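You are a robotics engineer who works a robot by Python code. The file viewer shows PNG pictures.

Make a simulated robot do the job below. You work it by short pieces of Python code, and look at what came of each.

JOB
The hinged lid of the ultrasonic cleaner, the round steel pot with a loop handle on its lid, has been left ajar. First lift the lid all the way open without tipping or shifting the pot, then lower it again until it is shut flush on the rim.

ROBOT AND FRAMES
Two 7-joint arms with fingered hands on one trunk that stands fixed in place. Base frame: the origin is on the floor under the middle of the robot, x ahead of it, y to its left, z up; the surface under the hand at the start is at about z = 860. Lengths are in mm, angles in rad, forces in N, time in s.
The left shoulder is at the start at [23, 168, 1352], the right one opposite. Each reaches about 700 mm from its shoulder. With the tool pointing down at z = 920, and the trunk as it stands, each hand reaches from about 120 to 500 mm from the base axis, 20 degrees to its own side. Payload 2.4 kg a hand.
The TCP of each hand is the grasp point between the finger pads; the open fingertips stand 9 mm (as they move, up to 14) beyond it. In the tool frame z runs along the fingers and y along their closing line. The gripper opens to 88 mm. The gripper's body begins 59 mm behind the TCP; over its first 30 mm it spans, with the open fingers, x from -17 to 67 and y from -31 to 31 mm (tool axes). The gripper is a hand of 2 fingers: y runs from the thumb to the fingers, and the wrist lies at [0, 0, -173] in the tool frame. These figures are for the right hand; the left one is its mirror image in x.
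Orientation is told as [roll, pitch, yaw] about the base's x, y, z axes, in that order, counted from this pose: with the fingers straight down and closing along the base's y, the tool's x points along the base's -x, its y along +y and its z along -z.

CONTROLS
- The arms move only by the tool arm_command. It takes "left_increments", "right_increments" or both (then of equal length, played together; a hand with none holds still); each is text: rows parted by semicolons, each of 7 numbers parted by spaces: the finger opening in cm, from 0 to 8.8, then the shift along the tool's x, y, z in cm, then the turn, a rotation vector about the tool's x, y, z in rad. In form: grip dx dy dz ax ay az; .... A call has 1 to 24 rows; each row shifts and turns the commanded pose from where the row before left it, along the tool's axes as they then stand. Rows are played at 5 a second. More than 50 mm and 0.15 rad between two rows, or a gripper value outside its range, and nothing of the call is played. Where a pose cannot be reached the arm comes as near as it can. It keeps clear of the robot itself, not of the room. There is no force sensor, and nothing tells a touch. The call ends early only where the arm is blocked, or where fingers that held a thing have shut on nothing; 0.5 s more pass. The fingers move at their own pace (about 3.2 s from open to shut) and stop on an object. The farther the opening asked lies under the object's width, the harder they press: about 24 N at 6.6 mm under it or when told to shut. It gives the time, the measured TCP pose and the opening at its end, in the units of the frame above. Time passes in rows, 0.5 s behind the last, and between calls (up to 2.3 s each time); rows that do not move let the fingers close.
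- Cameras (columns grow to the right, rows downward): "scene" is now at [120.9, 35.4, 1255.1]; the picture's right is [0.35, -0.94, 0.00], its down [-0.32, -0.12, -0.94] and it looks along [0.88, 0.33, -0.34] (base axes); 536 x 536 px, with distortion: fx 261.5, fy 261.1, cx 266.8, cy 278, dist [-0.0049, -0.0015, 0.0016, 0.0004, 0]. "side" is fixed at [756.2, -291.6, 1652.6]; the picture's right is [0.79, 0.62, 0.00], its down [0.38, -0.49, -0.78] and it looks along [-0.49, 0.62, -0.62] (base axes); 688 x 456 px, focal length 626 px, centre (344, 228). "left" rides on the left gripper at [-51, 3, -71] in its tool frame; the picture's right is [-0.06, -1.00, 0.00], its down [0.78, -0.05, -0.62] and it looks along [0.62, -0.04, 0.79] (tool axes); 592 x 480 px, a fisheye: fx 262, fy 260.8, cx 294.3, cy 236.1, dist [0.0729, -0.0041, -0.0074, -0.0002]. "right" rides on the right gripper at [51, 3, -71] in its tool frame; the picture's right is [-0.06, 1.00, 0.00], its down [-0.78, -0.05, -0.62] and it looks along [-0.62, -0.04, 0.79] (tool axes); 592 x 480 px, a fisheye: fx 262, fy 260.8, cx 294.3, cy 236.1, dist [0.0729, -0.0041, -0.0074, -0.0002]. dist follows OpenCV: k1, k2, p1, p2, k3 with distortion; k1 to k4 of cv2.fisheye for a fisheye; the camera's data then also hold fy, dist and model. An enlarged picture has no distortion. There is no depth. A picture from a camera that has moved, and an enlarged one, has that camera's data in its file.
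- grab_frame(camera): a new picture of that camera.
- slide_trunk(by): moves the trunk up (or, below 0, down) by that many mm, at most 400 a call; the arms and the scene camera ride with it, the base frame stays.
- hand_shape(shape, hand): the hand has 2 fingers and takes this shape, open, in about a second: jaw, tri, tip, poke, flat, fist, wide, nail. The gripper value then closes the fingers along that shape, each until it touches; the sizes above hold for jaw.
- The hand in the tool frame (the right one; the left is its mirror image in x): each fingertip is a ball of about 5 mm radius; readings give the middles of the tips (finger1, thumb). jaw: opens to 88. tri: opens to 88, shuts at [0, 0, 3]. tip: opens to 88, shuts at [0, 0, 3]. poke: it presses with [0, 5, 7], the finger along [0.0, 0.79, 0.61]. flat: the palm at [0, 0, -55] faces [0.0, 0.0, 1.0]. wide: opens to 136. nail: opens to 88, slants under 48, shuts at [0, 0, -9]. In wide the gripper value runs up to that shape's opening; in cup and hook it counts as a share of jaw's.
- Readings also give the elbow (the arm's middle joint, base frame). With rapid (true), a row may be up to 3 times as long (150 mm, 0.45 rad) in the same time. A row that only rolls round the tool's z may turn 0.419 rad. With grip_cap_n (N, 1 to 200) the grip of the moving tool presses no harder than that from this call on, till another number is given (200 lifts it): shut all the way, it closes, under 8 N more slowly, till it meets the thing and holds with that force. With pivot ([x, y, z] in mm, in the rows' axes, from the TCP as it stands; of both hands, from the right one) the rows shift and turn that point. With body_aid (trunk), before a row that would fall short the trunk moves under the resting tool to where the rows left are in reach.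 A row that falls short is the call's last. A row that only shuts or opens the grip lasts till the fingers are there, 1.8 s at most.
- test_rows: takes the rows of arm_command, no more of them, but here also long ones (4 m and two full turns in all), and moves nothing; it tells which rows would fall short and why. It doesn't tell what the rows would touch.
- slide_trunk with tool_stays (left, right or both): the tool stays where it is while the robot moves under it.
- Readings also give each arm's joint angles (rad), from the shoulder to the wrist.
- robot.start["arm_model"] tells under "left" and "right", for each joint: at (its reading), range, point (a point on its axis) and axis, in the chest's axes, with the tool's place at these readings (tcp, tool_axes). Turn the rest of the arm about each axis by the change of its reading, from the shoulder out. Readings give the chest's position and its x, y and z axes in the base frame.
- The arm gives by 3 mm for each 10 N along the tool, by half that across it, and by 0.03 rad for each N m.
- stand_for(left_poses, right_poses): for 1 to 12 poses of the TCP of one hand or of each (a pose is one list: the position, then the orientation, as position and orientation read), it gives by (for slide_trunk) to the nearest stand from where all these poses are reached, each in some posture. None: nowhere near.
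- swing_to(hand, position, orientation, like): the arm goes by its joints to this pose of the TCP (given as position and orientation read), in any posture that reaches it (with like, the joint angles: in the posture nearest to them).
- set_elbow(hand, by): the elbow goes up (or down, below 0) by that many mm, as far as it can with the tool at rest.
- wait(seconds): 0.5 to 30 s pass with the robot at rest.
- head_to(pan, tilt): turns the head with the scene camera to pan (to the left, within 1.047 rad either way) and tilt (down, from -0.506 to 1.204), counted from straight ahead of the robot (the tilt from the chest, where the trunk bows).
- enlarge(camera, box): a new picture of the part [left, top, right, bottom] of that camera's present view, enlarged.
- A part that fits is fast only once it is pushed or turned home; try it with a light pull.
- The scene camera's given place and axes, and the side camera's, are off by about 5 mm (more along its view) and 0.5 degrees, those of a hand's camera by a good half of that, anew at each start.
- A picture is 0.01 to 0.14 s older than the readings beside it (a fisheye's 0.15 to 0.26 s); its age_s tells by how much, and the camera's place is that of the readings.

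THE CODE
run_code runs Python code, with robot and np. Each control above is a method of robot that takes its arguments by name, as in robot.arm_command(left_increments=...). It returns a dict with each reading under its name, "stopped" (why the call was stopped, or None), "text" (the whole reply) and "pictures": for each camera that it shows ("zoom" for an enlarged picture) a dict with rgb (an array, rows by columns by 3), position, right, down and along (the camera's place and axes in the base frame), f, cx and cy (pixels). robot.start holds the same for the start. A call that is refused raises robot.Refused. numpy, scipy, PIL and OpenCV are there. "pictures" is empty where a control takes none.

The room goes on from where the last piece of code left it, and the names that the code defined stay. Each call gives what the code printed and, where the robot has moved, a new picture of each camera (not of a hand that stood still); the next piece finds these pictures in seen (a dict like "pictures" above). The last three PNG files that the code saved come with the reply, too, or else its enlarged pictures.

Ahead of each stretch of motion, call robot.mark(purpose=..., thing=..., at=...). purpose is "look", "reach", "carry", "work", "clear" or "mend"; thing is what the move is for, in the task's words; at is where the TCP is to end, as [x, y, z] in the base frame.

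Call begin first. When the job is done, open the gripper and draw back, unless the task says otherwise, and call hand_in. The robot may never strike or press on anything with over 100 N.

Request:
begin()

```text
The code runs in /workdir/runs/start0.
clock: 0.0
left_position: [299.1, 260.2, 1256.9]
left_orientation: [-0.001, 0.002, 0.001]
left_finger_gap: 87.8
left_shape: jaw
left_fingertips: [[0.3, 48.9, 2.9], [0.6, -50.0, 3.5]]
left_joint angles: [1.138, 1.218, -0.723, 2.145, -1.464, 2.007, -0.686]
left_elbow: [131.0, 415.6, 1322.7]
right_position: [301.3, -25.1, 1344.7]
right_orientation: [-0.002, 0.002, -0.001]
right_finger_gap: 88.0
right_shape: jaw
right_fingertips: [[-0.1, 48.9, 4.3], [-0.6, -49.2, 2.9]]
right_joint angles: [1.744, 0.389, -1.112, 1.878, 1.894, -2.009, 0.024]
right_elbow: [279.0, -248.4, 1404.2]
trunk travel left (down, up): [-581.0, 269.0]
chest position: [7.8, 1.6, 1352.4]
chest axes: [[0.9999, 0.0002, -0.0166], [-0.0002, 1.0, -0.0011], [0.0166, 0.0011, 0.9999]]
head pan, tilt: [0.361, 0.342]
at 0 s; pictures: scene, right, left, side
```

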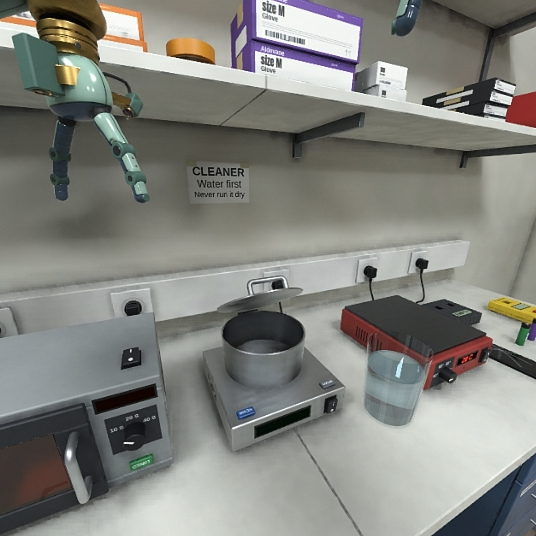

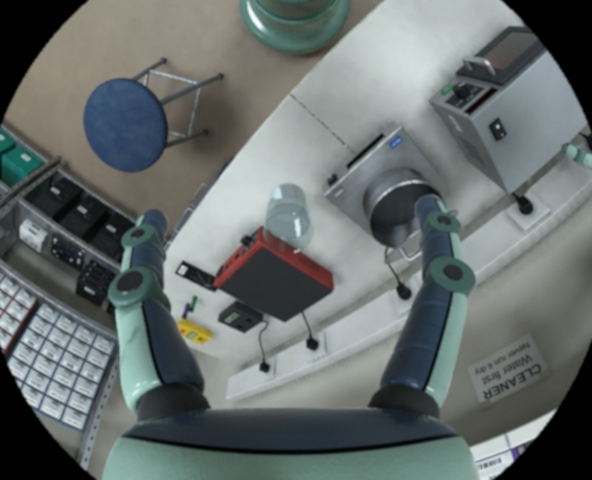

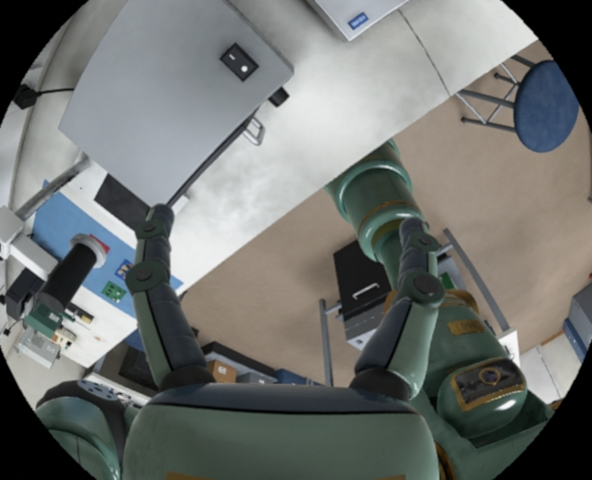

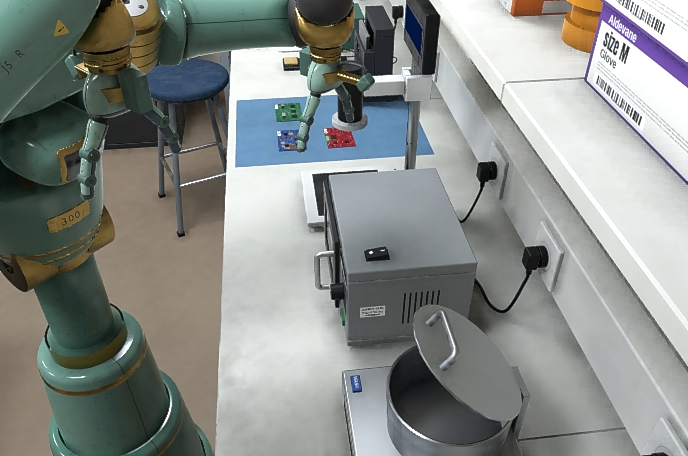

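```python
from PIL import Image
import json
print(robot.start.keys())
for k,p in robot.start['pictures'].items():
    print(k,{a:(b if a!='rgb' else b.shape) for a,b in p.items()})
print(robot.start['arm_model'])
Z={}
r=robot.enlarge(camera='scene',box=[205,260,325,380]); Z['scene']=r['pictures']['zoom']; print(r['text'])
r=robot.enlarge(camera='side',box=[375,290,545,456]); Z['side']=r['pictures']['zoom']; print(r['text'])
r=robot.enlarge(camera='right',box=[320,120,480,280]); Z['right']=r['pictures']['zoom']; print(r['text'])
for k,p in Z.items():
    print(k,{a:(b if a!='rgb' else b.shape) for a,b in p.items()})
```

```text
dict_keys(['stopped', 'text', 'clock', 'left_position', 'left_orientation', 'left_finger_gap', 'left_shape', 'left_fingertips', 'left_joint angles', 'left_elbow', 'right_position', 'right_orientation', 'right_finger_gap', 'right_shape', 'right_fingertips', 'right_joint angles', 'right_elbow', 'trunk travel left (down, up)', 'chest position', 'chest axes', 'head pan, tilt', 'pictures', 'arm_model'])
scene {'position': array([ 120.9,   35.4, 1255.1]), 'right': array([ 0.3532, -0.9355,  0.    ]), 'down': array([-0.3167, -0.1195, -0.941 ]), 'along': array([ 0.8803,  0.3324, -0.3385]), 'f': 261.5, 'cx': 266.8, 'cy': 278.0, 'fy': 261.1, 'dist': array([-0.0049, -0.0015,  0.0016,  0.0004,  0.    ]), 'model': 'radial', 'age_s': 0.108, 'rgb': (536, 536, 3)}
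right {'position': array([ 251.4,  -19.8, 1416.9]), 'right': array([ 6.070e-02,  9.981e-01, -9.000e-04]), 'down': array([ 0.785 , -0.0472,  0.6177]), 'along': array([ 0.6165, -0.0382, -0.7865]), 'f': 262.0, 'cx': 294.3, 'cy': 236.1, 'fy': 260.8, 'dist': array([ 0.0729, -0.0041, -0.0074, -0.0002]), 'model': 'fisheye', 'age_s': 0.178, 'rgb': (480, 592, 3)}
left {'position': array([ 350.8,  263.8, 1327. ]), 'right': array([ 0.0632, -0.998 ,  0.0015]), 'down': array([-0.7821, -0.0486,  0.6213]), 'along': array([-0.62  , -0.0404, -0.7836]), 'f': 262.0, 'cx': 294.3, 'cy': 236.1, 'fy': 260.8, 'dist': array([ 0.0729, -0.0041, -0.0074, -0.0002]), 'model': 'fisheye', 'age_s': 0.177, 'rgb': (480, 592, 3)}
side {'position': array([ 756.2, -291.6, 1652.6]), 'right': array([0.7858, 0.6185, 0.    ]), 'down': array([ 0.3837, -0.4874, -0.7843]), 'along': array([-0.4852,  0.6163, -0.6203]), 'f': 626.4, 'cx': 344.0, 'cy': 228.0, 'age_s': 0.111, 'rgb': (456, 688, 3)}
{'left': {'at': [1.13865, 1.21876, -0.72309, 2.14518, -1.46503, 2.00748, -0.68522], 'range': [[-1.15192, 2.96706], [-0.40143, 2.56563], [-2.56563, 2.56563], [0.03491, 2.51327], [-2.86234, 2.86234], [-2.00713, 2.00713], [-3.00197, 3.00197]], 'point': [[16.0, 102.3, 0.5], [16.0, 166.4, 0.5], [41.4, 242.5, -11.0], [124.9, 413.9, -26.4], [190.4, 376.1, 11.2], [286.4, 257.0, 84.7], [287.4, 257.0, 29.7]], 'axis': [[0.0, -1.0, -0.0011], [0.416, -0.001, 0.9093], [-0.3136, -0.9388, 0.1425], [0.3647, -0.2576, -0.8948], [-0.5657, 0.702, -0.4327], [0.774, 0.633, 0.0151], [-0.0186, -0.0012, 0.9998]], 'slides': [False, False, False, False, False, False, False], 'tcp': [289.6, 257.2, -88.4], 'tool_axes': [[-0.9998, -0.0003, -0.0186], [-0.0003, 1.0, 0.0012], [0.0186, 0.0012, -0.9998]]}, 'right': {'at': [1.74411, 0.38991, -1.11125, 1.87832, 1.89368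, -2.00922, 0.02426], 'range': [[-1.15192, 2.96706], [-0.40143, 2.56563], [-2.56563, 2.56563], [0.03491, 2.51327], [-2.86234, 2.86234], [-2.00713, 2.00713], [-3.00197, 3.00197]], 'point': [[16.0, -105.2, 0.2], [16.0, -169.3, 0.2], [89.8, -200.1, 13.3], [269.3, -249.4, 57.6], [292.9, -180.2, 99.9], [287.7, -26.6, 172.1], [288.8, -26.6, 117.1]], 'axis': [[0.0, -1.0, -0.0011], [0.1754, 0.0011, -0.9845], [0.9106, -0.3803, 0.1618], [-0.3232, -0.4112, 0.8523], [-0.0302, 0.9047, 0.425], [0.9995, 0.0246, 0.0187], [0.0186, 0.001, -0.9998]], 'slides': [False, False, False, False, False, False, False], 'tcp': [291.0, -26.4, -1.0], 'tool_axes': [[-0.9998, -0.0003, -0.0186], [-0.0003, 1.0, 0.001], [0.0186, 0.001, -0.9998]]}}
4.46 times; it has an f, cx and cy of its own
2.75 times; it has an f, cx and cy of its own
2.91 times; it has an f, cx and cy of its own
scene {'position': array([ 120.9,   35.4, 1255.1]), 'right': array([ 0.3532, -0.9355,  0.    ]), 'down': array([-0.3167, -0.1195, -0.941 ]), 'along': array([ 0.8803,  0.3324, -0.3385]), 'f': 1166.4, 'cx': 276.0, 'cy': 80.5, 'age_s': 0.108, 'rgb': (536, 536, 3)}
side {'position': array([ 756.2, -291.6, 1652.6]), 'right': array([0.7858, 0.6185, 0.    ]), 'down': array([ 0.3837, -0.4874, -0.7843]), 'along': array([-0.4852,  0.6163, -0.6203]), 'f': 1720.8, 'cx': 25.3, 'cy': -170.3, 'age_s': 0.111, 'rgb': (456, 688, 3)}
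right {'position': array([ 251.4,  -19.8, 1416.9]), 'right': array([ 6.070e-02,  9.981e-01, -9.000e-04]), 'down': array([ 0.785 , -0.0472,  0.6177]), 'along': array([ 0.6165, -0.0382, -0.7865]), 'f': 761.7, 'cx': -75.5, 'cy': 430.6, 'age_s': 0.178, 'rgb': (592, 592, 3)}
at 0 s; pictures: 002_zoom.png, 003_zoom.png, 004_zoom.png
```

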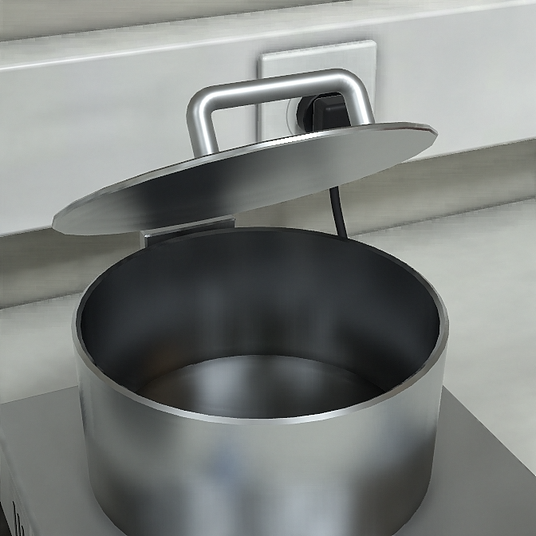

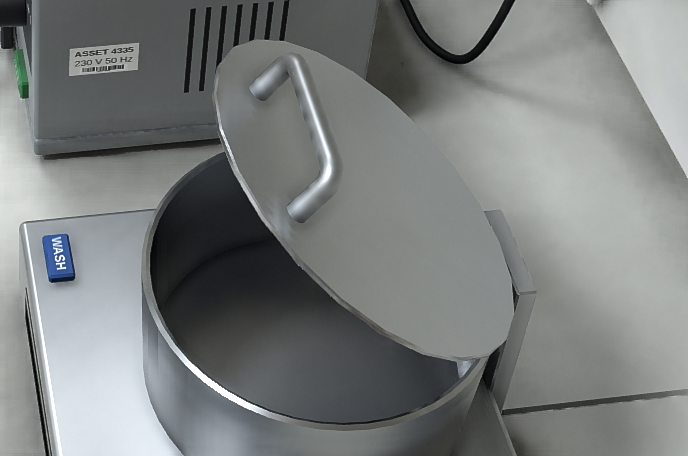

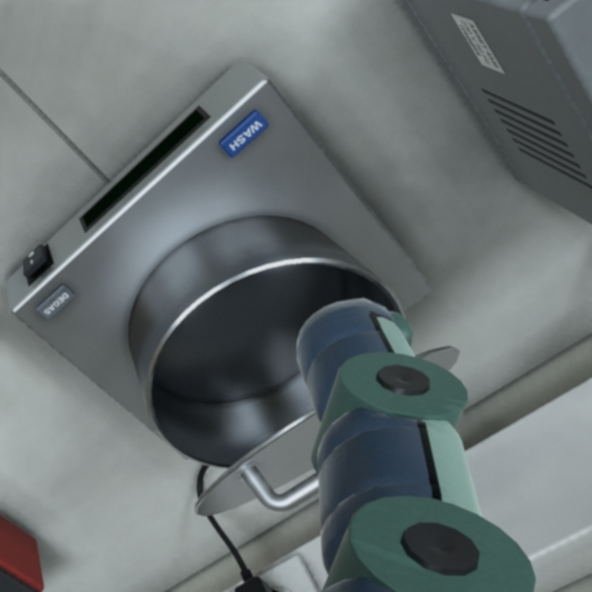

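```python
import cv2
from scipy.spatial.transform import Rotation as Rot
from scipy.optimize import least_squares
np.set_printoptions(precision=3,suppress=True)
def ray(c,u,v):
    if 'model' in c and c.get('dist') is not None:
        K=np.array([[c['f'],0,c['cx']],[0,c.get('fy',c['f']),c['cy']],[0,0,1]])
        pt=np.array([[[u,v]]],float)
        if c['model']=='fisheye': x,y=cv2.fisheye.undistortPoints(pt,K,np.array(c['dist']))[0,0]
        else: x,y=cv2.undistortPoints(pt,K,np.array(c['dist']))[0,0]
    else:
        x=(u-c['cx'])/c['f']; y=(v-c['cy'])/c['f']
    d=x*np.array(c['right'])+y*np.array(c['down'])+np.array(c['along'])
    return np.array(c['position'],float),d/np.linalg.norm(d)
def proj(c,P):
    P=np.atleast_2d(np.array(P,float))-np.array(c['position'])
    Q=np.stack([P@np.array(c['right']),P@np.array(c['down']),P@np.array(c['along'])],1)
    if 'model' in c and c.get('dist') is not None:
        K=np.array([[c['f'],0,c['cx']],[0,c.get('fy',c['f']),c['cy']],[0,0,1]])
        if c['model']=='fisheye': return cv2.fisheye.projectPoints(Q[None],np.zeros(3),np.zeros(3),K,np.array(c['dist']))[0][0]
        return cv2.projectPoints(Q,np.zeros(3),np.zeros(3),K,np.array(c['dist']))[0][:,0]
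    return np.stack([c['cx']+c['f']*Q[:,0]/Q[:,2],c['cy']+c['f']*Q[:,1]/Q[:,2]],1)
def tri(obs):
    A=np.zeros((3,3));b=np.zeros(3);rs=[]
    for c,u,v in obs:
        o,d=ray(c,u,v);M=np.eye(3)-np.outer(d,d);A+=M;b+=M@o;rs.append((o,M))
    P=np.linalg.solve(A,b)
    return P,[round(float(np.linalg.norm(M@(P-o))),1) for o,M in rs]
def onz(c,u,v,z):
    o,d=ray(c,u,v);return o+d*(z-o[2])/d[2]
S=robot.start['pictures']
print('handle L corner',tri([(Z['scene'],203,100),(Z['side'],293,64)]))
print('handle R corner',tri([(Z['scene'],350,82),(Z['side'],333,177),(Z['right'],275,501)]))
print('handle R foot',tri([(Z['side'],296,214),(Z['right'],246,470)]))
print('WASH',tri([(S['scene'],246,412),(Z['side'],59,258),(Z['right'],243,133),(S['left'],358,20)]))
r=robot.enlarge(camera='scene',box=[215,265,310,335]); Z['scene2']=r['pictures']['zoom']; print(r['text'])
r=robot.enlarge(camera='side',box=[400,295,540,430]); Z['side2']=r['pictures']['zoom']; print(r['text'])
r=robot.enlarge(camera='scene',box=[180,240,380,460]); Z['scene3']=r['pictures']['zoom']; print(r['text'])
```

```text
handle L corner (array([ 514.603,  212.678, 1089.637]), [3.0, 3.0])
handle R corner (array([ 564.927,  165.667, 1090.554]), [4.4, 3.5, 5.2])
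handle R foot (array([ 556.672,  148.636, 1077.522]), [2.4, 2.4])
WASH (array([414.26 , 177.415, 906.445]), [4.6, 4.5, 3.4, 0.8])
5.64 times; it has an f, cx and cy of its own
3.38 times; it has an f, cx and cy of its own
2.43 times; it has an f, cx and cy of its own
at 0 s; pictures: 005_zoom.png, 006_zoom.png, 007_zoom.png
```

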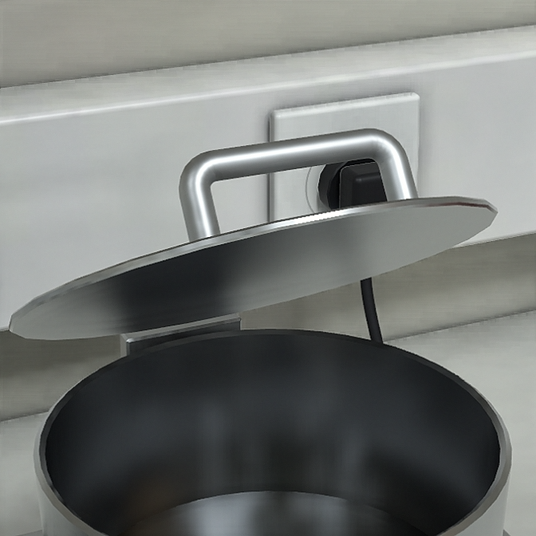

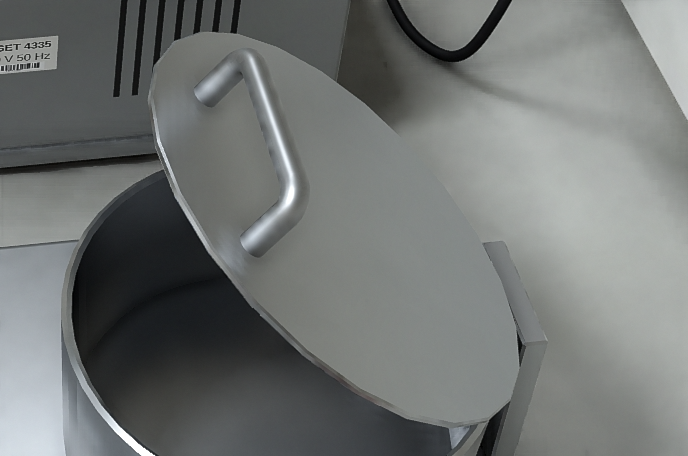

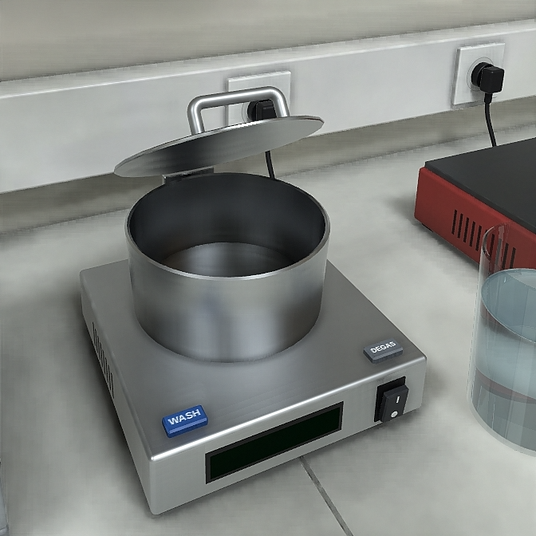

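```python
r=robot.enlarge(camera='side',box=[470,355,560,456]); Z['side3']=r['pictures']['zoom']; print(r['text'])
r=robot.enlarge(camera='scene',box=[225,298,275,328]); Z['scene4']=r['pictures']['zoom']; print(r['text'])
r=robot.enlarge(camera='right',box=[355,175,455,275]); Z['right2']=r['pictures']['zoom']; print(r['text'])
```

```text
4.52 times; it has an f, cx and cy of its own
10.72 times; it has an f, cx and cy of its own
4.93 times; it has an f, cx and cy of its own
at 0 s; pictures: 008_zoom.png, 009_zoom.png, 010_zoom.png
```

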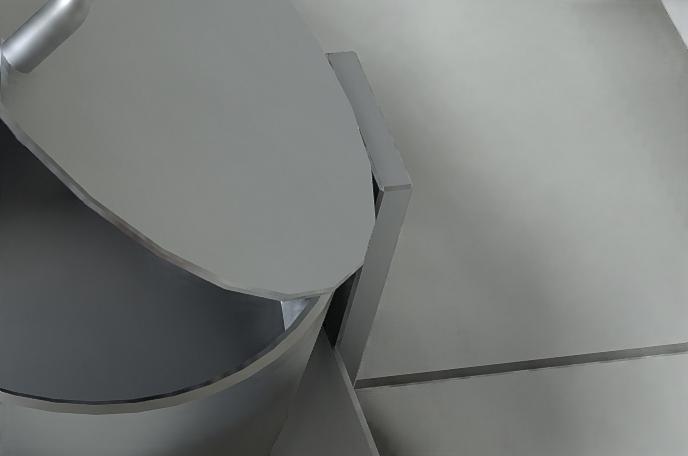

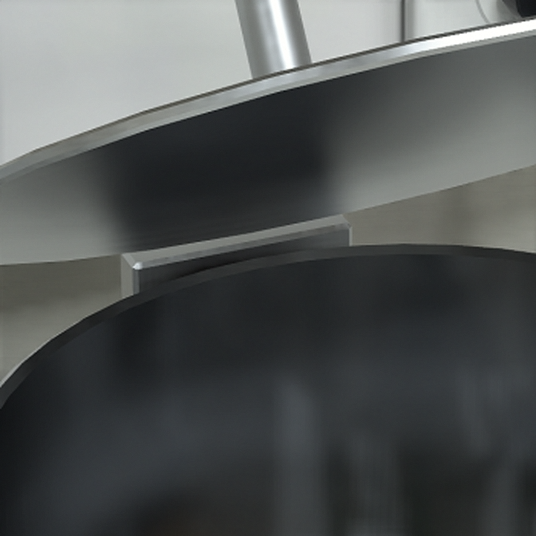

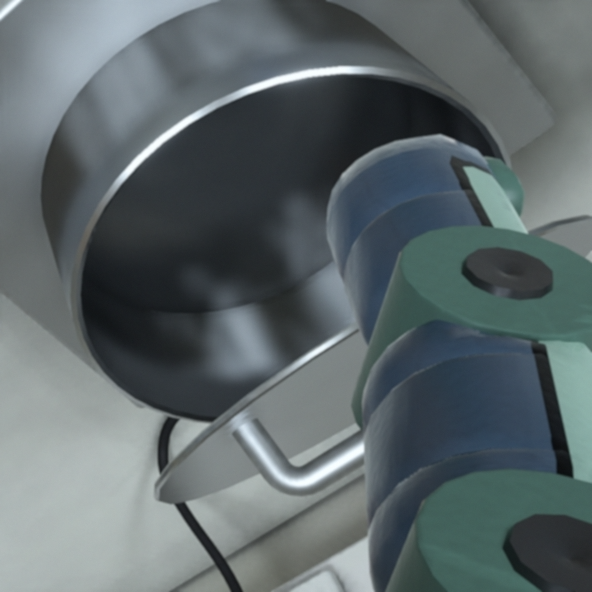

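```python
names=['cx','cy','zr','R','psi','Lu','Lz','th','RL','hd','hh','hw','bu0','bu1','bw','bz','f0','f1','fw','fz','t']
x0=dict(cx=540,cy=190,zr=985,R=80,psi=0.8,Lu=20,Lz=1035,th=0.6,RL=81,hd=50,hh=28,hw=36,bu0=83,bu1=91,bw=28,bz=990,f0=-100,f1=90,fw=100,fz=905,t=3)
def geo(p):
    u=np.array([np.cos(p['psi']),np.sin(p['psi']),0]);w=np.array([-u[1],u[0],0]);z=np.array([0,0,1.])
    C=np.array([p['cx'],p['cy'],0])
    a=np.linspace(0,2*np.pi,721)[:,None]
    e=-np.cos(p['th'])*u+np.sin(p['th'])*z; n=np.sin(p['th'])*u+np.cos(p['th'])*z
    L=C+p['Lu']*u+p['Lz']*z
    s=np.linspace(0,1,50)[:,None]
    F=L+p['hd']*e
    g=dict(rim=C+p['zr']*z+p['R']*(np.cos(a)*u+np.sin(a)*w),
      lid=L+p['RL']*(np.cos(a)*e+np.sin(a)*w),
      lidb=L-p['t']*n+p['RL']*(np.cos(a)*e+np.sin(a)*w),
      bar=F+p['hh']*n+(2*s-1)*p['hw']*w,
      legL=F+p['hw']*w+s*p['hh']*n,legR=F-p['hw']*w+s*p['hh']*n,
      footL=F+p['hw']*w,footR=F-p['hw']*w,
      bFL=C+p['bu0']*u+p['bw']*w+p['bz']*z,bFR=C+p['bu0']*u-p['bw']*w+p['bz']*z,
      bBL=C+p['bu1']*u+p['bw']*w+p['bz']*z,bBR=C+p['bu1']*u-p['bw']*w+p['bz']*z,
      FL=C+p['f0']*u+p['fw']*w+p['fz']*z,FR=C+p['f0']*u-p['fw']*w+p['fz']*z,BL=C+p['f1']*u+p['fw']*w+p['fz']*z,
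      potb=C+p['fz']*z+p['R']*(np.cos(a)*u+np.sin(a)*w))
    return g
OBS=[('scene','scene','rim',[(73,322),(80,297),(110,268),(160,241),(210,230),(270,227),(340,235),(400,260),(440,297),(448,325),(436,362),(400,391),(340,414),(260,424),(190,418),(130,397),(90,365)]),
('side','side','rim',[(142,265),(152,215),(180,177),(222,153),(148,310),(175,360),(215,398),(270,422),(340,430),(400,421),(450,395),(485,360)]),
('right2','right','rim',[(72,290),(92,220),(140,155),(200,108),(260,80),(330,66),(400,72),(460,98),(500,140),(85,350),(120,395),(180,419)]),
('side2','side','lid',[(149,100),(155,62),(175,40),(205,32),(260,42),(320,71),(380,115),(440,180),(485,247),(510,305),(521,360),(514,398),(490,418),(450,423),(400,410),(330,370),(260,303),(205,235),(170,175)]),
('scene2','scene','lid',[(20,307),(60,287),(130,260),(220,234),(320,212),(400,200),(460,196),(490,202)]),
('scene2','scene','lidb',[(485,230),(440,252),(370,278),(280,303),(200,320),(110,337),(50,341),(20,338),(10,328),(497,212)]),
('side2','side','bar',[(262,95),(288,165)]),('scene2','scene','bar',[(240,162),(340,146)]),('right2','right','bar',[(340,459)]),
('side2','side','legL',[(218,83)]),('side2','side','legR',[(268,230)]),('scene2','scene','legL',[(201,220)]),('scene2','scene','legR',[(400,185)]),('right2','right','legR',[(260,448)]),
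('side2','side','footL',[(204,97)]),('side2','side','footR',[(251,246)]),('right2','right','footR',[(243,423)]),
('side3','side','bBR',[(411,186)]),('side3','side','bFR',[(382,189)]),('side3','side','bBL',[(356,52)]),('side3','side','bFL',[(326,54)]),
('scene4','scene','bFL',[(135,265)]),('scene4','scene','bFR',[(351,225)]),('scene4','scene','bBL',[(122,254)]),
('scene3','scene','FL',[(151,459)]),('scene3','scene','FR',[(426,356)]),('scene3','scene','BL',[(80,271)]),
('side','side','FL',[(22,224)]),('right','right','FL',[(267,80)]),('right','right','FR',[(13,310)]),('right','right','BL',[(430,288)]),
]
def adj(c,d):
    c=dict(c);R=Rot.from_rotvec(d[3:]).as_matrix()
    c['position']=np.array(c['position'])+d[:3]
    for k in('right','down','along'):c[k]=R@np.array(c[k])
    return c
def curve_d(q,pts):
    A=q[:-1];B=q[1:];D=B-A;out=[]
    for pt in pts:
        t=np.clip(((pt-A)*D).sum(1)/((D*D).sum(1)+1e-12),0,1);E=pt-(A+t[:,None]*D);n=np.linalg.norm(E,axis=1);i=n.argmin()
        out.append(n[i]*np.sign(D[i,0]*E[i,1]-D[i,1]*E[i,0]))
    return out
cams=['scene','side','right']
def res(x,OBS,verbose=False):
    p=dict(zip(names,x));g=geo(p);n=len(names);out=[]
    D={c:x[n+6*i:n+6*i+6] for i,c in enumerate(cams)}
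    for im,cam,what,pts in OBS:
        c=adj(Z[im],D[cam]);q=proj(c,g[what]);pts=np.array(pts,float)
        r=list((q[0]-pts[0])) if len(q)==1 else curve_d(q,pts)
        if verbose:print(im,what,np.round(r,1))
        out+=[a/1.5 for a in r]
    for c in cams:
        k=0.55 if c=='right' else 1
        out+=list(D[c][:3]/(4*k))+list(D[c][3:]/(0.006*k))
    out.append((p['t']-3)/1)
    return np.array(out)
X0=np.array([x0[k] for k in names]+[0]*18,float)
sol=least_squares(res,X0,args=(OBS,),x_scale='jac',loss='soft_l1')
P=dict(zip(names,sol.x));cov=np.linalg.inv(sol.jac.T@sol.jac)
for i,k in enumerate(names):print(k,round(P[k],3),round(np.sqrt(cov[i,i]),3))
print(sol.x[len(names):].reshape(3,6));_=res(sol.x,OBS,True)
```

```text
cx 549.835 3.061
cy 197.202 3.336
zr 988.785 4.804
R 83.818 0.69
psi 0.784 0.005
Lu 16.88 0.489
Lz 1045.959 4.353
th 0.613 0.004
RL 86.958 0.731
hd 55.026 0.714
hh 26.436 0.382
hw 35.243 0.371
bu0 89.381 0.983
bu1 97.815 1.068
bw 24.524 0.281
bz 989.308 4.921
f0 -127.613 1.206
f1 86.314 2.158
fw 108.833 1.061
fz 911.834 5.583
t 2.976 0.412
[[-1.401 -2.994  6.184 -0.004 -0.008 -0.005]
 [ 1.045  0.247  0.104  0.004  0.009 -0.009]
 [ 0.094  0.681 -1.191 -0.     0.002  0.003]]
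scene rim [-0.2  0.5 -1.3  1.   0.3 -0.3  0.7 -1.1 -1.1 -1.2  0.2 -0.9 -1.  -0.2
  1.   0.5 -1.2]
side rim [-2.1 -0.3  1.  -0.6  0.4  3.4  6.1  3.8 -0.1 -1.1 -2.2  0.6]
right2 rim [-0.9 -2.  -1.   0.9  2.1  1.6 -0.4 -1.1  0.6  0.   4.   1.9]
side2 lid [-1.3 -1.6 -0.3  1.1  1.6  0.2 -1.6 -0.5  0.   1.1  0.2 -1.6  0.3  0.9
  0.3 -0.4  2.8  1.8  0.1]
scene2 lid [ 0.  -1.   0.1  0.3  0.1 -0.3  0.1 -0.8]
scene2 lidb [ 0.  -0.6  0.4  0.1 -1.   1.   0.4  0.   0.3  1. ]
side2 bar [-1.6 -0. ]
scene2 bar [-0.4  0.8]
right2 bar [0.5]
side2 legL [0.7]
side2 legR [0.2]
scene2 legL [0.6]
scene2 legR [1.]
right2 legR [0.6]
side2 footL [-0.9 -0. ]
side2 footR [-0.6  0.2]
right2 footR [0.3 1.1]
side3 bBR [0.8 0.4]
side3 bFR [1.2 0.6]
side3 bBL [-3.3 -0.7]
side3 bFL [-0.7  0.2]
scene4 bFL [0.2 1.6]
scene4 bFR [-1.4  0. ]
scene4 bBL [ 0.6 -4. ]
scene3 FL [ 0.2 -0.2]
scene3 FR [0.1 0.2]
scene3 BL [0.8 1.1]
side FL [-0.   0.2]
right FL [-0.5 -0.2]
right FR [-0.2  2.1]
right BL [0.6 0.4]
at 0 s; pictures: none, as the robot has not moved
```

```python
n_=len(names);D={c:sol.x[n_+6*i:n_+6*i+6] for i,c in enumerate(cams)}
SA={k:(adj(S[k],D[k]) if k in D else S[k]) for k in S}
def frame(P):
    u=np.array([np.cos(P['psi']),np.sin(P['psi']),0]);w=np.array([-u[1],u[0],0]);return u,w,np.array([P['cx'],P['cy'],0])
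U,W,C=frame(P);ZZ=np.array([0,0,1.])
def loc(p):
    p=np.array(p)-C;return np.array([p@U,p@W,p[...,2]]).T
def T(name,obs):
    p,e=tri([(SA[c],u,v) for c,u,v in obs]);print(name,p,loc(p),e)
T('oven top front right',[('scene',160,375),('side',347,277),('left',294,72),('right',431,100)])
T('oven top back right',[('scene',153,313),('side',477,264)])
T('oven switch',[('scene',131,357),('side',376,254),('left',239,62),('right',498,129)])
T('plug oven',[('scene',133,308),('side',535,257),('right',524,205)])
T('plug pot',[('scene',279,284),('right',403,291)])
T('shelf seam front top',[('scene',267,76),('side',504,83)])
T('shelf seam front bottom',[('scene',266,90),('side',503,103)])
T('sign',[('scene',219,184),('right',508,370)])
T('beaker top',[('scene',401,345),('right',288,228)])
T('table seam',[('left',449,95),('right',290,95)])
for nm,(u,v) in dict(seamback=(222,125),brk1=(363,115),brk2=(297,135)).items():
    o,d=ray(SA['scene'],u,v);print(nm,[loc(o+d*t) for t in (500,600,700,800)])
import inspect
for pos,ori in [([510,160,1020],[0,0,0]),([640,290,1135],[0,0,0]),([660,310,1127],[0,0,-0.78]),([660,310,1127],[0,-1.0,0.2]),([660,310,1127],[0,-1.57,0.2]),([760,310,1127],[0,-1.57,0.2]),([760,200,900],[0,-1.57,0.2]),([800,200,700],[0,-1.57,0.2])]:
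    try:
        r=robot.stand_for(left_poses=[pos+ori]);print(pos,ori,r['text'])
    except Exception as e:print(e)
```

```text
oven top front right [ 328.124  245.365 1011.921] [-123.001  190.646 1011.921] [21.2, 16.9, 17.8, 51.9]
oven top back right [ 474.527  400.513 1023.693] [  90.218  197.148 1023.693] [0.7, 0.7]
oven switch [ 343.388  318.965 1031.048] [ -60.227  231.99  1031.048] [1.5, 0.6, 1.2, 1.3]
plug oven [524.921 509.858 989.549] [203.108 239.001 989.549] [3.5, 1.1, 3.5]
plug pot [ 770.989  233.543 1002.277] [ 182.271 -130.411 1002.277] [2.7, 2.7]
shelf seam front top [ 555.61   195.287 1417.037] [   2.738   -5.434 1417.037] [0.1, 0.1]
shelf seam front bottom [ 556.826  196.793 1398.763] [   4.663   -5.226 1398.763] [0.9, 0.9]
sign [ 752.536  401.43  1266.458] [ 287.74     1.509 1266.458] [1.4, 1.4]
beaker top [ 544.43   -48.288 1014.733] [-177.156 -170.03  1014.733] [0.2, 0.2]
table seam [326.627 -32.662 839.538] [-320.363   -5.185  839.538] [1.6, 1.6]
seamback [array([  51.19 ,   52.828, 1355.637]), array([ 145.648,   25.967, 1374.508]), array([ 240.106,   -0.895, 1393.379]), array([ 334.564,  -27.757, 1412.249])]
brk1 [array([ -59.345, -141.373, 1367.18 ]), array([  13.006, -207.075, 1388.359]), array([  85.358, -272.776, 1409.538]), array([ 157.709, -338.478, 1430.717])]
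brk2 [array([   4.629,  -62.13 , 1342.649]), array([  89.775, -111.983, 1358.922]), array([ 174.921, -161.836, 1375.195]), array([ 260.067, -211.689, 1391.467])]
[510, 160, 1020] [0, 0, 0] by: -200.0
[640, 290, 1135] [0, 0, 0] by: None
[660, 310, 1127] [0, 0, -0.78] by: None
[660, 310, 1127] [0, -1.0, 0.2] by: None
[660, 310, 1127] [0, -1.57, 0.2] by: -300.0
[760, 310, 1127] [0, -1.57, 0.2] by: None
[760, 200, 900] [0, -1.57, 0.2] by: None
[800, 200, 700] [0, -1.57, 0.2] by: None
at 0 s; pictures: scene, side
```

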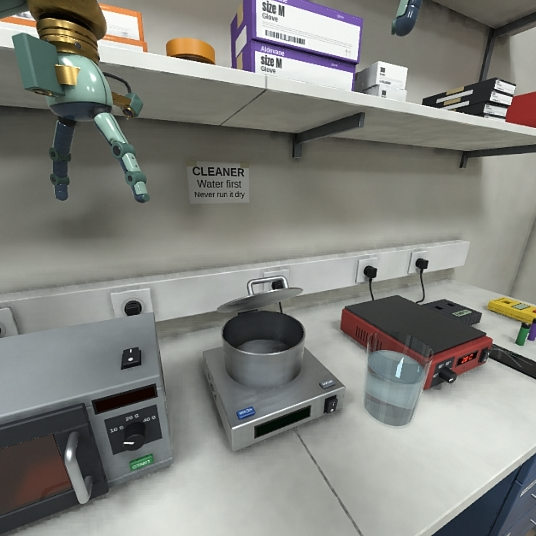

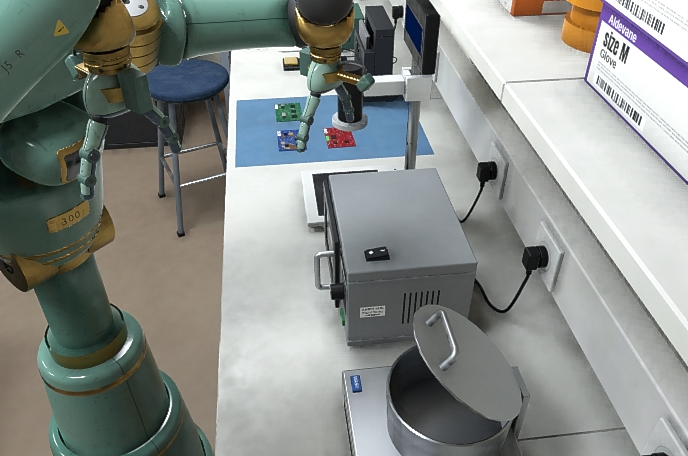

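```python
import time
t=time.time()
for z in (1400,1250,1127,1000,850,700,500):
    lo,hi=600,900;by=None
    for i in range(6):
        m=(lo+hi)/2
        r=robot.stand_for(left_poses=[[m,168,z,0,-1.57,0]])
        if r['by'] is None:hi=m
        else:lo=m;by=r['by']
    print(z,lo,by,time.time()-t)
r=robot.enlarge(camera='scene',box=[0,10,170,215])
r=robot.enlarge(camera='side',box=[50,20,210,210])
r=robot.enlarge(camera='side',box=[270,0,400,165])
```

```text
1400 689.0625 0.0 0.8426415920257568
1250 698.4375 -100.0 1.780238151550293
1127 712.5 -300.0 2.8605422973632812
1000 735.9375 -400.0 3.756596088409424
850 759.375 -500.0 4.64758038520813
700 740.625 -500.0 5.4784321784973145
500 618.75 -500.0 6.379049062728882
at 0 s; pictures: scene, side, 062_zoom.png, 063_zoom.png, 064_zoom.png
```

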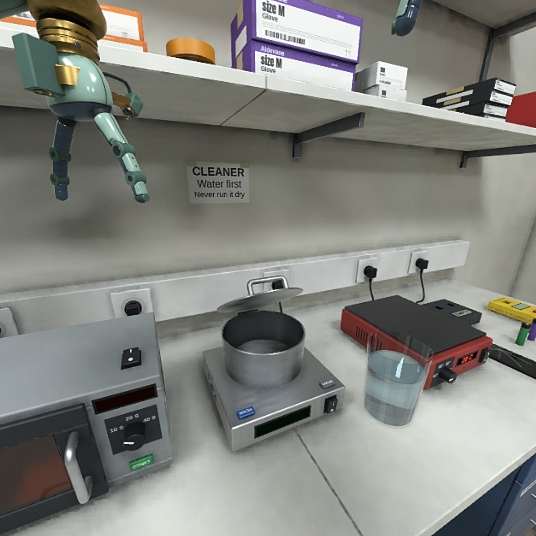

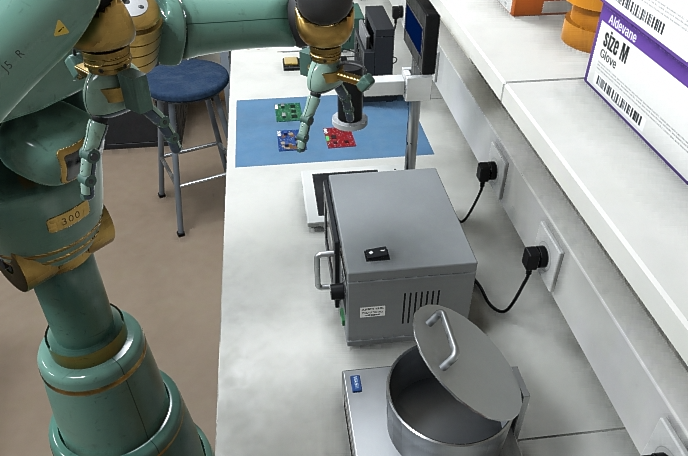

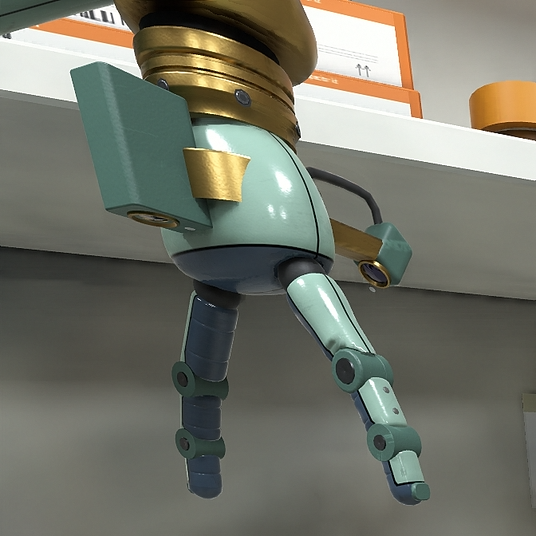

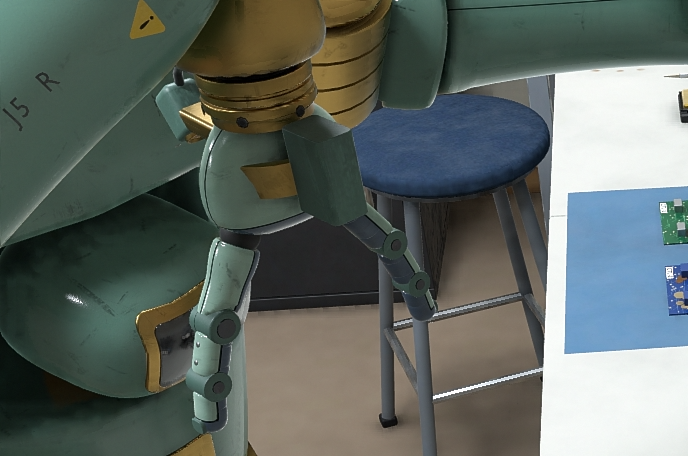

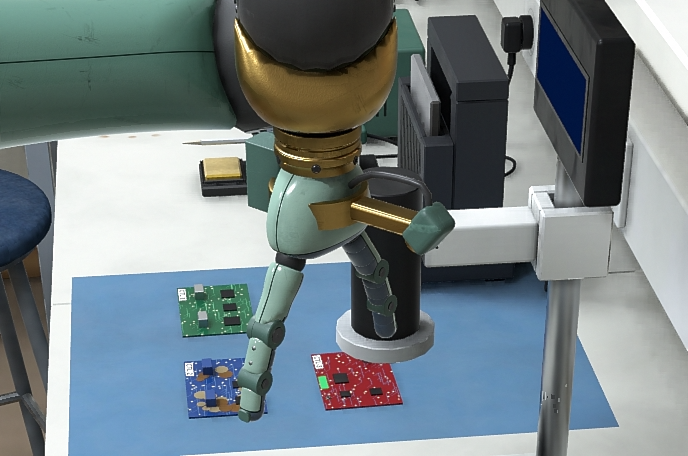

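```python
R0=np.diag([-1.,1,-1])
def o2R(o):return Rot.from_euler('xyz',o).as_matrix()@R0
def R2o(R):return Rot.from_matrix(R@R0.T).as_euler('xyz')
def rows_from(p,R,poses):
    out=[]
    for g,p2,R2 in poses:
        d=R.T@(p2-p)/10;a=Rot.from_matrix(R.T@R2).as_rotvec()
        out.append(' '.join('%.5f'%v for v in [g,*d,*a]));p,R=p2,R2
    return '; '.join(out)
st=robot.start
pL=np.array(st['left_position']);RL=o2R(st['left_orientation'])
sh=np.array(st['chest position'])+np.array(st['chest axes']).T@np.array([16,166.4,0.5]);print(sh)
G=dict(hu=93.6,hz=990.,re=148.6,rn=28.2,w=22.)
def axes(th):return -np.cos(th)*U+np.sin(th)*ZZ,np.sin(th)*U+np.cos(th)*ZZ
def gp(thd,bd,w=None):
    th=np.radians(thd);b=np.radians(bd);e,n=axes(th)
    p=C+G['hu']*U+G['hz']*ZZ+G['re']*e+G['rn']*n+(G['w'] if w is None else w)*W
    z=-np.cos(b)*W-np.sin(b)*n;x=-np.cos(b)*n+np.sin(b)*W
    return p,np.stack([x,np.cross(z,x),z],1)
print(gp(np.degrees(P['th']),0,0)[0],geo(P)['bar'].mean(0))
p,R=gp(100,-12)
for L in (490,500,505,510,515,520,523):
    wr=sh+L*np.array([np.cos(.5),np.sin(.5),0])
    r=robot.test_rows(left_increments=rows_from(pL,RL,[(8.8,wr+173*R[:,2],R)]))
    print(L,r['text'])
for th in (80,90,95,100,105,110,115):
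    print(th,[ (b,int(np.linalg.norm(gp(th,b)[0]-173*gp(th,b)[1][:,2]-np.array([41,168,1120])))) for b in (5,0,-5,-10,-15,-20,-25)])
```

```text
[  23.773  168.004 1352.451]
[ 541.545  188.937 1098.572] [ 540.692  188.086 1099.243]
490 every row is in reach
left fingertips at the last pose, as now bent (base frame): [[593.0, 299.0, 1300.0], [605.0, 311.0, 1397.0]]
500 every row is in reach
left fingertips at the last pose, as now bent (base frame): [[602.0, 303.0, 1300.0], [614.0, 315.0, 1397.0]]
505 every row is in reach
left fingertips at the last pose, as now bent (base frame): [[607.0, 306.0, 1300.0], [619.0, 318.0, 1397.0]]
510 every row is in reach
left fingertips at the last pose, as now bent (base frame): [[611.0, 308.0, 1300.0], [623.0, 320.0, 1397.0]]
515 every row is in reach
left fingertips at the last pose, as now bent (base frame): [[615.0, 311.0, 1300.0], [627.0, 323.0, 1397.0]]
520 every row is in reach
left fingertips at the last pose, as now bent (base frame): [[620.0, 313.0, 1300.0], [632.0, 325.0, 1397.0]]
523 every row is in reach
left fingertips at the last pose, as now bent (base frame): [[622.0, 314.0, 1300.0], [634.0, 326.0, 1397.0]]
80 [(5, 512), (0, 498), (-5, 484), (-10, 470), (-15, 457), (-20, 445), (-25, 435)]
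90 [(5, 537), (0, 523), (-5, 508), (-10, 495), (-15, 482), (-20, 469), (-25, 458)]
95 [(5, 550), (0, 535), (-5, 521), (-10, 507), (-15, 494), (-20, 482), (-25, 471)]
100 [(5, 561), (0, 547), (-5, 533), (-10, 519), (-15, 506), (-20, 494), (-25, 483)]
105 [(5, 573), (0, 559), (-5, 545), (-10, 531), (-15, 519), (-20, 507), (-25, 496)]
110 [(5, 584), (0, 570), (-5, 556), (-10, 543), (-15, 531), (-20, 520), (-25, 509)]
115 [(5, 594), (0, 580), (-5, 567), (-10, 555), (-15, 543), (-20, 532), (-25, 522)]
at 0 s; pictures: scene, side
```

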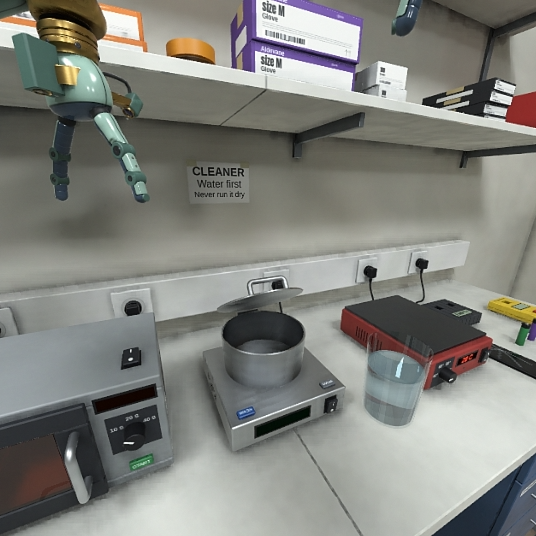

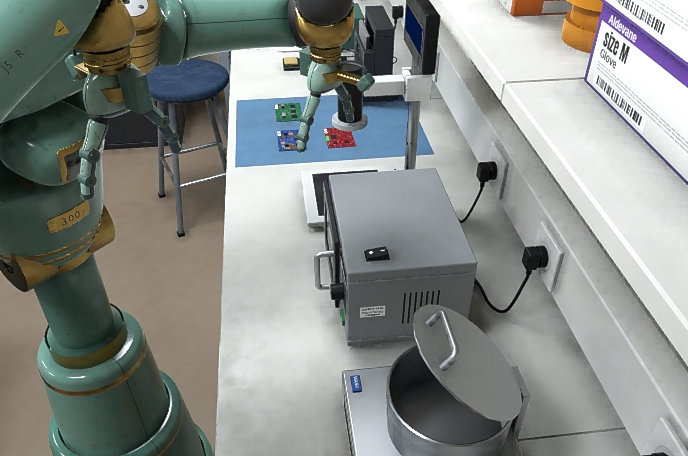

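```python
AM=robot.start['arm_model']['left']
q0=np.array(AM['at']);PT=np.array(AM['point']);AX=np.array(AM['axis']);AX/=np.linalg.norm(AX,axis=1)[:,None];RG=np.array(AM['range'])
def fk(q,cp,cA):
    R=np.eye(3);t=np.zeros(3);pts=[]
    for i in range(7):
        pts.append(R@PT[i]+t)
        Ri=Rot.from_rotvec(AX[i]*(q[i]-q0[i])).as_matrix()
        t=t+R@(PT[i]-Ri@PT[i]);R=R@Ri
    B=np.array(cA).T
    return cp+B@(R@np.array(AM['tcp'])+t),B@R@np.array(AM['tool_axes']).T,[cp+B@a for a in pts]
def ik(p,R,q,cp,cA):
    def f(x):
        a,b,_=fk(x,cp,cA);return np.r_[a-p,200*Rot.from_matrix(b.T@R).as_rotvec(),1.0*(x-q)]
    s=least_squares(f,np.clip(q,RG[:,0]+1e-4,RG[:,1]-1e-4),bounds=(RG[:,0],RG[:,1]));return s.x,np.linalg.norm(s.fun[:6])
G.update(phi=58.,r=74.,nm=0.4)   # pinch point on the lid; nm: lid mid-plane over the hinge axis
def lidpt(thd):
    e,n=axes(np.radians(thd));ph=np.radians(G['phi'])
    return C+G['hu']*U+G['hz']*ZZ+(G['hu']+G['r']*np.cos(ph))*e+G['r']*np.sin(ph)*W+G['nm']*n
def ep(thd,gd,bd,flip=1):
    e,n=axes(np.radians(thd));g=np.radians(gd);b=np.radians(bd)
    r=np.cos(g)*W+np.sin(g)*e
    z=-(np.cos(b)*r+np.sin(b)*n);x=flip*(-np.cos(g)*e+np.sin(g)*W)
    return lidpt(thd)-3*z,np.stack([x,np.cross(z,x),z],1)
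cp=np.array(st['chest position'])+[11,0,-150];cA=st['chest axes']
from scipy.spatial.transform import Slerp
for flip in (1,-1):
    q=q0.copy();p0,R0_,_=fk(q,cp,cA);p1,R1=ep(35,40,5,flip)
    print('flip',flip,'turn',Rot.from_matrix(R0_.T@R1).magnitude())
    sl=Slerp([0,1],Rot.from_matrix([R0_,R1]))
    for s in np.linspace(0,1,11)[1:]:
        q,e=ik(p0+(p1-p0)*s,sl(s).as_matrix(),q,cp,cA)
        if int(round(s*10))%2==0: print(round(s,1),q,round(e,1),'elbow',loc(fk(q,cp,cA)[2][3]).round(),'wrist',loc(fk(q,cp,cA)[2][5]).round())
    for th,g,b in [(50,33,1),(70,24,-4),(90,15,-10),(100,12,-15),(110,10,-20),(120,8,-28),(90,15,-10),(60,25,5),(35,32,25),(20,32,45),(0,32,55)]:
        q,e=ik(*ep(th,g,b,flip),q,cp,cA);print(th,q,round(e,1),'elbow',loc(fk(q,cp,cA)[2][3]).round(),'wrist',loc(fk(q,cp,cA)[2][5]).round())
```

```text
flip 1 turn 1.6515360826777319
0.2 [ 1.126  1.186 -0.759  2.191 -1.724  1.893 -0.933] 0.0 elbow [-132.  434. 1168.] wrist [-142.  204. 1269.]
0.4 [ 1.079  1.19  -0.801  2.224 -1.97   1.695 -1.171] 0.0 elbow [-133.  436. 1162.] wrist [-149.  200. 1247.]
0.6 [ 1.003  1.212 -0.845  2.221 -2.198  1.419 -1.389] 0.0 elbow [-137.  443. 1155.] wrist [-145.  199. 1217.]
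0.8 [ 0.92   1.223 -0.889  2.154 -2.396  1.079 -1.593] 0.0 elbow [-141.  448. 1147.] wrist [-128.  200. 1181.]
1.0 [ 0.865  1.196 -0.936  2.003 -2.529  0.696 -1.813] 0.0 elbow [-142.  444. 1136.] wrist [ -99.  197. 1144.]
50 [ 0.938  1.21  -0.902  1.827 -1.982  0.562 -2.112] 0.0 elbow [-140.  444. 1146.] wrist [ -51.  210. 1167.]
70 [ 0.889  1.083 -0.669  1.512 -1.414  0.677 -2.483] 0.0 elbow [-136.  420. 1128.] wrist [  13.  223. 1178.]
90 [ 0.948  0.933 -0.566  1.17  -1.196  0.803 -2.525] 0.0 elbow [-130.  383. 1118.] wrist [  63.  230. 1168.]
100 [ 1.005  0.885 -0.58   1.037 -1.19   0.804 -2.422] 0.0 elbow [-127.  367. 1122.] wrist [  78.  229. 1163.]
110 [ 1.088  0.834 -0.619  0.882 -1.216  0.82  -2.298] 0.0 elbow [-124.  350. 1130.] wrist [  93.  226. 1162.]
120 [ 1.172  0.797 -0.703  0.772 -1.311  0.787 -2.078] 0.0 elbow [-121.  335. 1141.] wrist [ 100.  217. 1165.]
90 [ 0.945  0.93  -0.557  1.17  -1.203  0.807 -2.523] 0.0 elbow [-130.  382. 1118.] wrist [  63.  230. 1168.]
60 [ 0.85   1.084 -0.633  1.562 -1.416  0.754 -2.627] 0.0 elbow [-138.  423. 1125.] wrist [   4.  222. 1177.]
35 [ 0.884  1.111 -0.754  1.76  -1.734  0.89  -2.591] 0.0 elbow [-137.  426. 1130.] wrist [ -42.  198. 1176.]
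20 [ 0.984  1.034 -0.861  1.735 -1.81   1.131 -2.69 ] 0.0 elbow [-130.  402. 1129.] wrist [ -50.  168. 1175.]
0 [ 0.932  0.997 -0.971  1.846 -2.192  1.154 -2.596] 0.0 elbow [-134.  395. 1114.] wrist [ -93.  149. 1135.]
flip -1 turn 2.0702442616819217
0.2 [ 1.042  1.266 -0.678  2.053 -1.474  1.724 -0.502] 0.0 elbow [-140.  455. 1170.] wrist [ -98.  228. 1268.]
0.4 [ 0.924  1.312 -0.651  2.015 -1.503  1.394 -0.273] 0.0 elbow [-147.  468. 1167.] wrist [ -81.  238. 1244.]
0.6 [ 0.806  1.328 -0.645  2.016 -1.623  1.056  0.048] 0.0 elbow [-151.  474. 1161.] wrist [ -78.  240. 1213.]
0.8 [ 0.69   1.261 -0.625  2.026 -1.957  0.818  0.541] 0.0 elbow [-151.  466. 1140.] wrist [ -86.  227. 1178.]
1.0 [ 0.55   1.036 -0.501  2.002 -2.468  0.832  1.068] 0.0 elbow [-157.  435. 1087.] wrist [ -98.  197. 1144.]
50 [ 0.625  1.036 -0.432  1.826 -2.022  0.775  0.871] 0.0 elbow [-151.  429. 1096.] wrist [ -51.  210. 1167.]
70 [ 0.722  0.912 -0.307  1.512 -1.631  0.886  0.672] 0.0 elbow [-145.  398. 1089.] wrist [  13.  223. 1178.]
90 [ 0.855  0.791 -0.248  1.169 -1.467  0.965  0.667] 0.0 elbow [-138.  361. 1092.] wrist [  63.  230. 1168.]
100 [ 0.922  0.756 -0.258  1.036 -1.474  0.952  0.765] 0.0 elbow [-134.  347. 1099.] wrist [  78.  229. 1163.]
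110 [ 1.013  0.723 -0.291  0.881 -1.508  0.95   0.878] 0.0 elbow [-129.  332. 1112.] wrist [  93.  226. 1162.]
120 [ 1.095  0.699 -0.357  0.771 -1.612  0.909  1.08 ] 0.0 elbow [-126.  320. 1125.] wrist [ 100.  217. 1165.]
90 [ 0.853  0.787 -0.24   1.169 -1.474  0.97   0.667] 0.0 elbow [-138.  360. 1092.] wrist [  63.  230. 1168.]
60 [ 0.695  0.916 -0.297  1.561 -1.616  0.956  0.529] 0.0 elbow [-147.  401. 1086.] wrist [   4.  222. 1177.]
35 [ 0.698  0.972 -0.441  1.76  -1.844  1.066  0.503] 0.0 elbow [-146.  411. 1093.] wrist [ -41.  198. 1176.]
20 [ 0.813  0.925 -0.585  1.734 -1.915  1.28   0.404] 0.0 elbow [-139.  390. 1097.] wrist [ -50.  168. 1175.]
0 [ 0.756  0.905 -0.714  1.846 -2.26   1.27   0.45 ] 0.0 elbow [-146.  388. 1083.] wrist [ -93.  148. 1135.]
at 0 s; pictures: none, as the robot has not moved
```

```python
TH0=np.degrees(P['th'])
pg,Rg=ep(TH0,40,5)
robot.mark(purpose='reach',thing='hinged lid of the ultrasonic cleaner',at=[float(v) for v in pg.round(1)])
st=robot.slide_trunk(by=-110);print(st['text'])
```

```text
clock: 1.9
left_position: [299.4, 260.4, 1148.0]
left_orientation: [-0.001, 0.002, 0.001]
left_finger_gap: 87.8
left_shape: jaw
left_fingertips: [[0.3, 48.9, 2.9], [0.6, -50.0, 3.5]]
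left_joint angles: [1.124, 1.229, -0.682, 2.169, -1.457, 2.011, -0.675]
left_elbow: [133.2, 418.3, 1211.9]
right_position: [301.3, -23.5, 1235.4]
right_orientation: [-0.002, 0.002, -0.001]
right_finger_gap: 88.0
right_shape: jaw
right_fingertips: [[-0.1, 48.9, 4.3], [-1.3, -50.5, 3.3]]
right_joint angles: [1.765, 0.391, -1.103, 1.904, 1.906, -2.011, 0.052]
right_elbow: [283.8, -248.0, 1295.4]
trunk travel left (down, up): [-471.0, 379.0]
chest position: [13.8, 0.6, 1244.3]
chest axes: [[0.9992, 0.0, -0.0404], [0.0, 1.0, -0.001], [0.0404, 0.001, 0.9992]]
head pan, tilt: [0.361, 0.342]
at 2 s; pictures: scene, right, left, side
```

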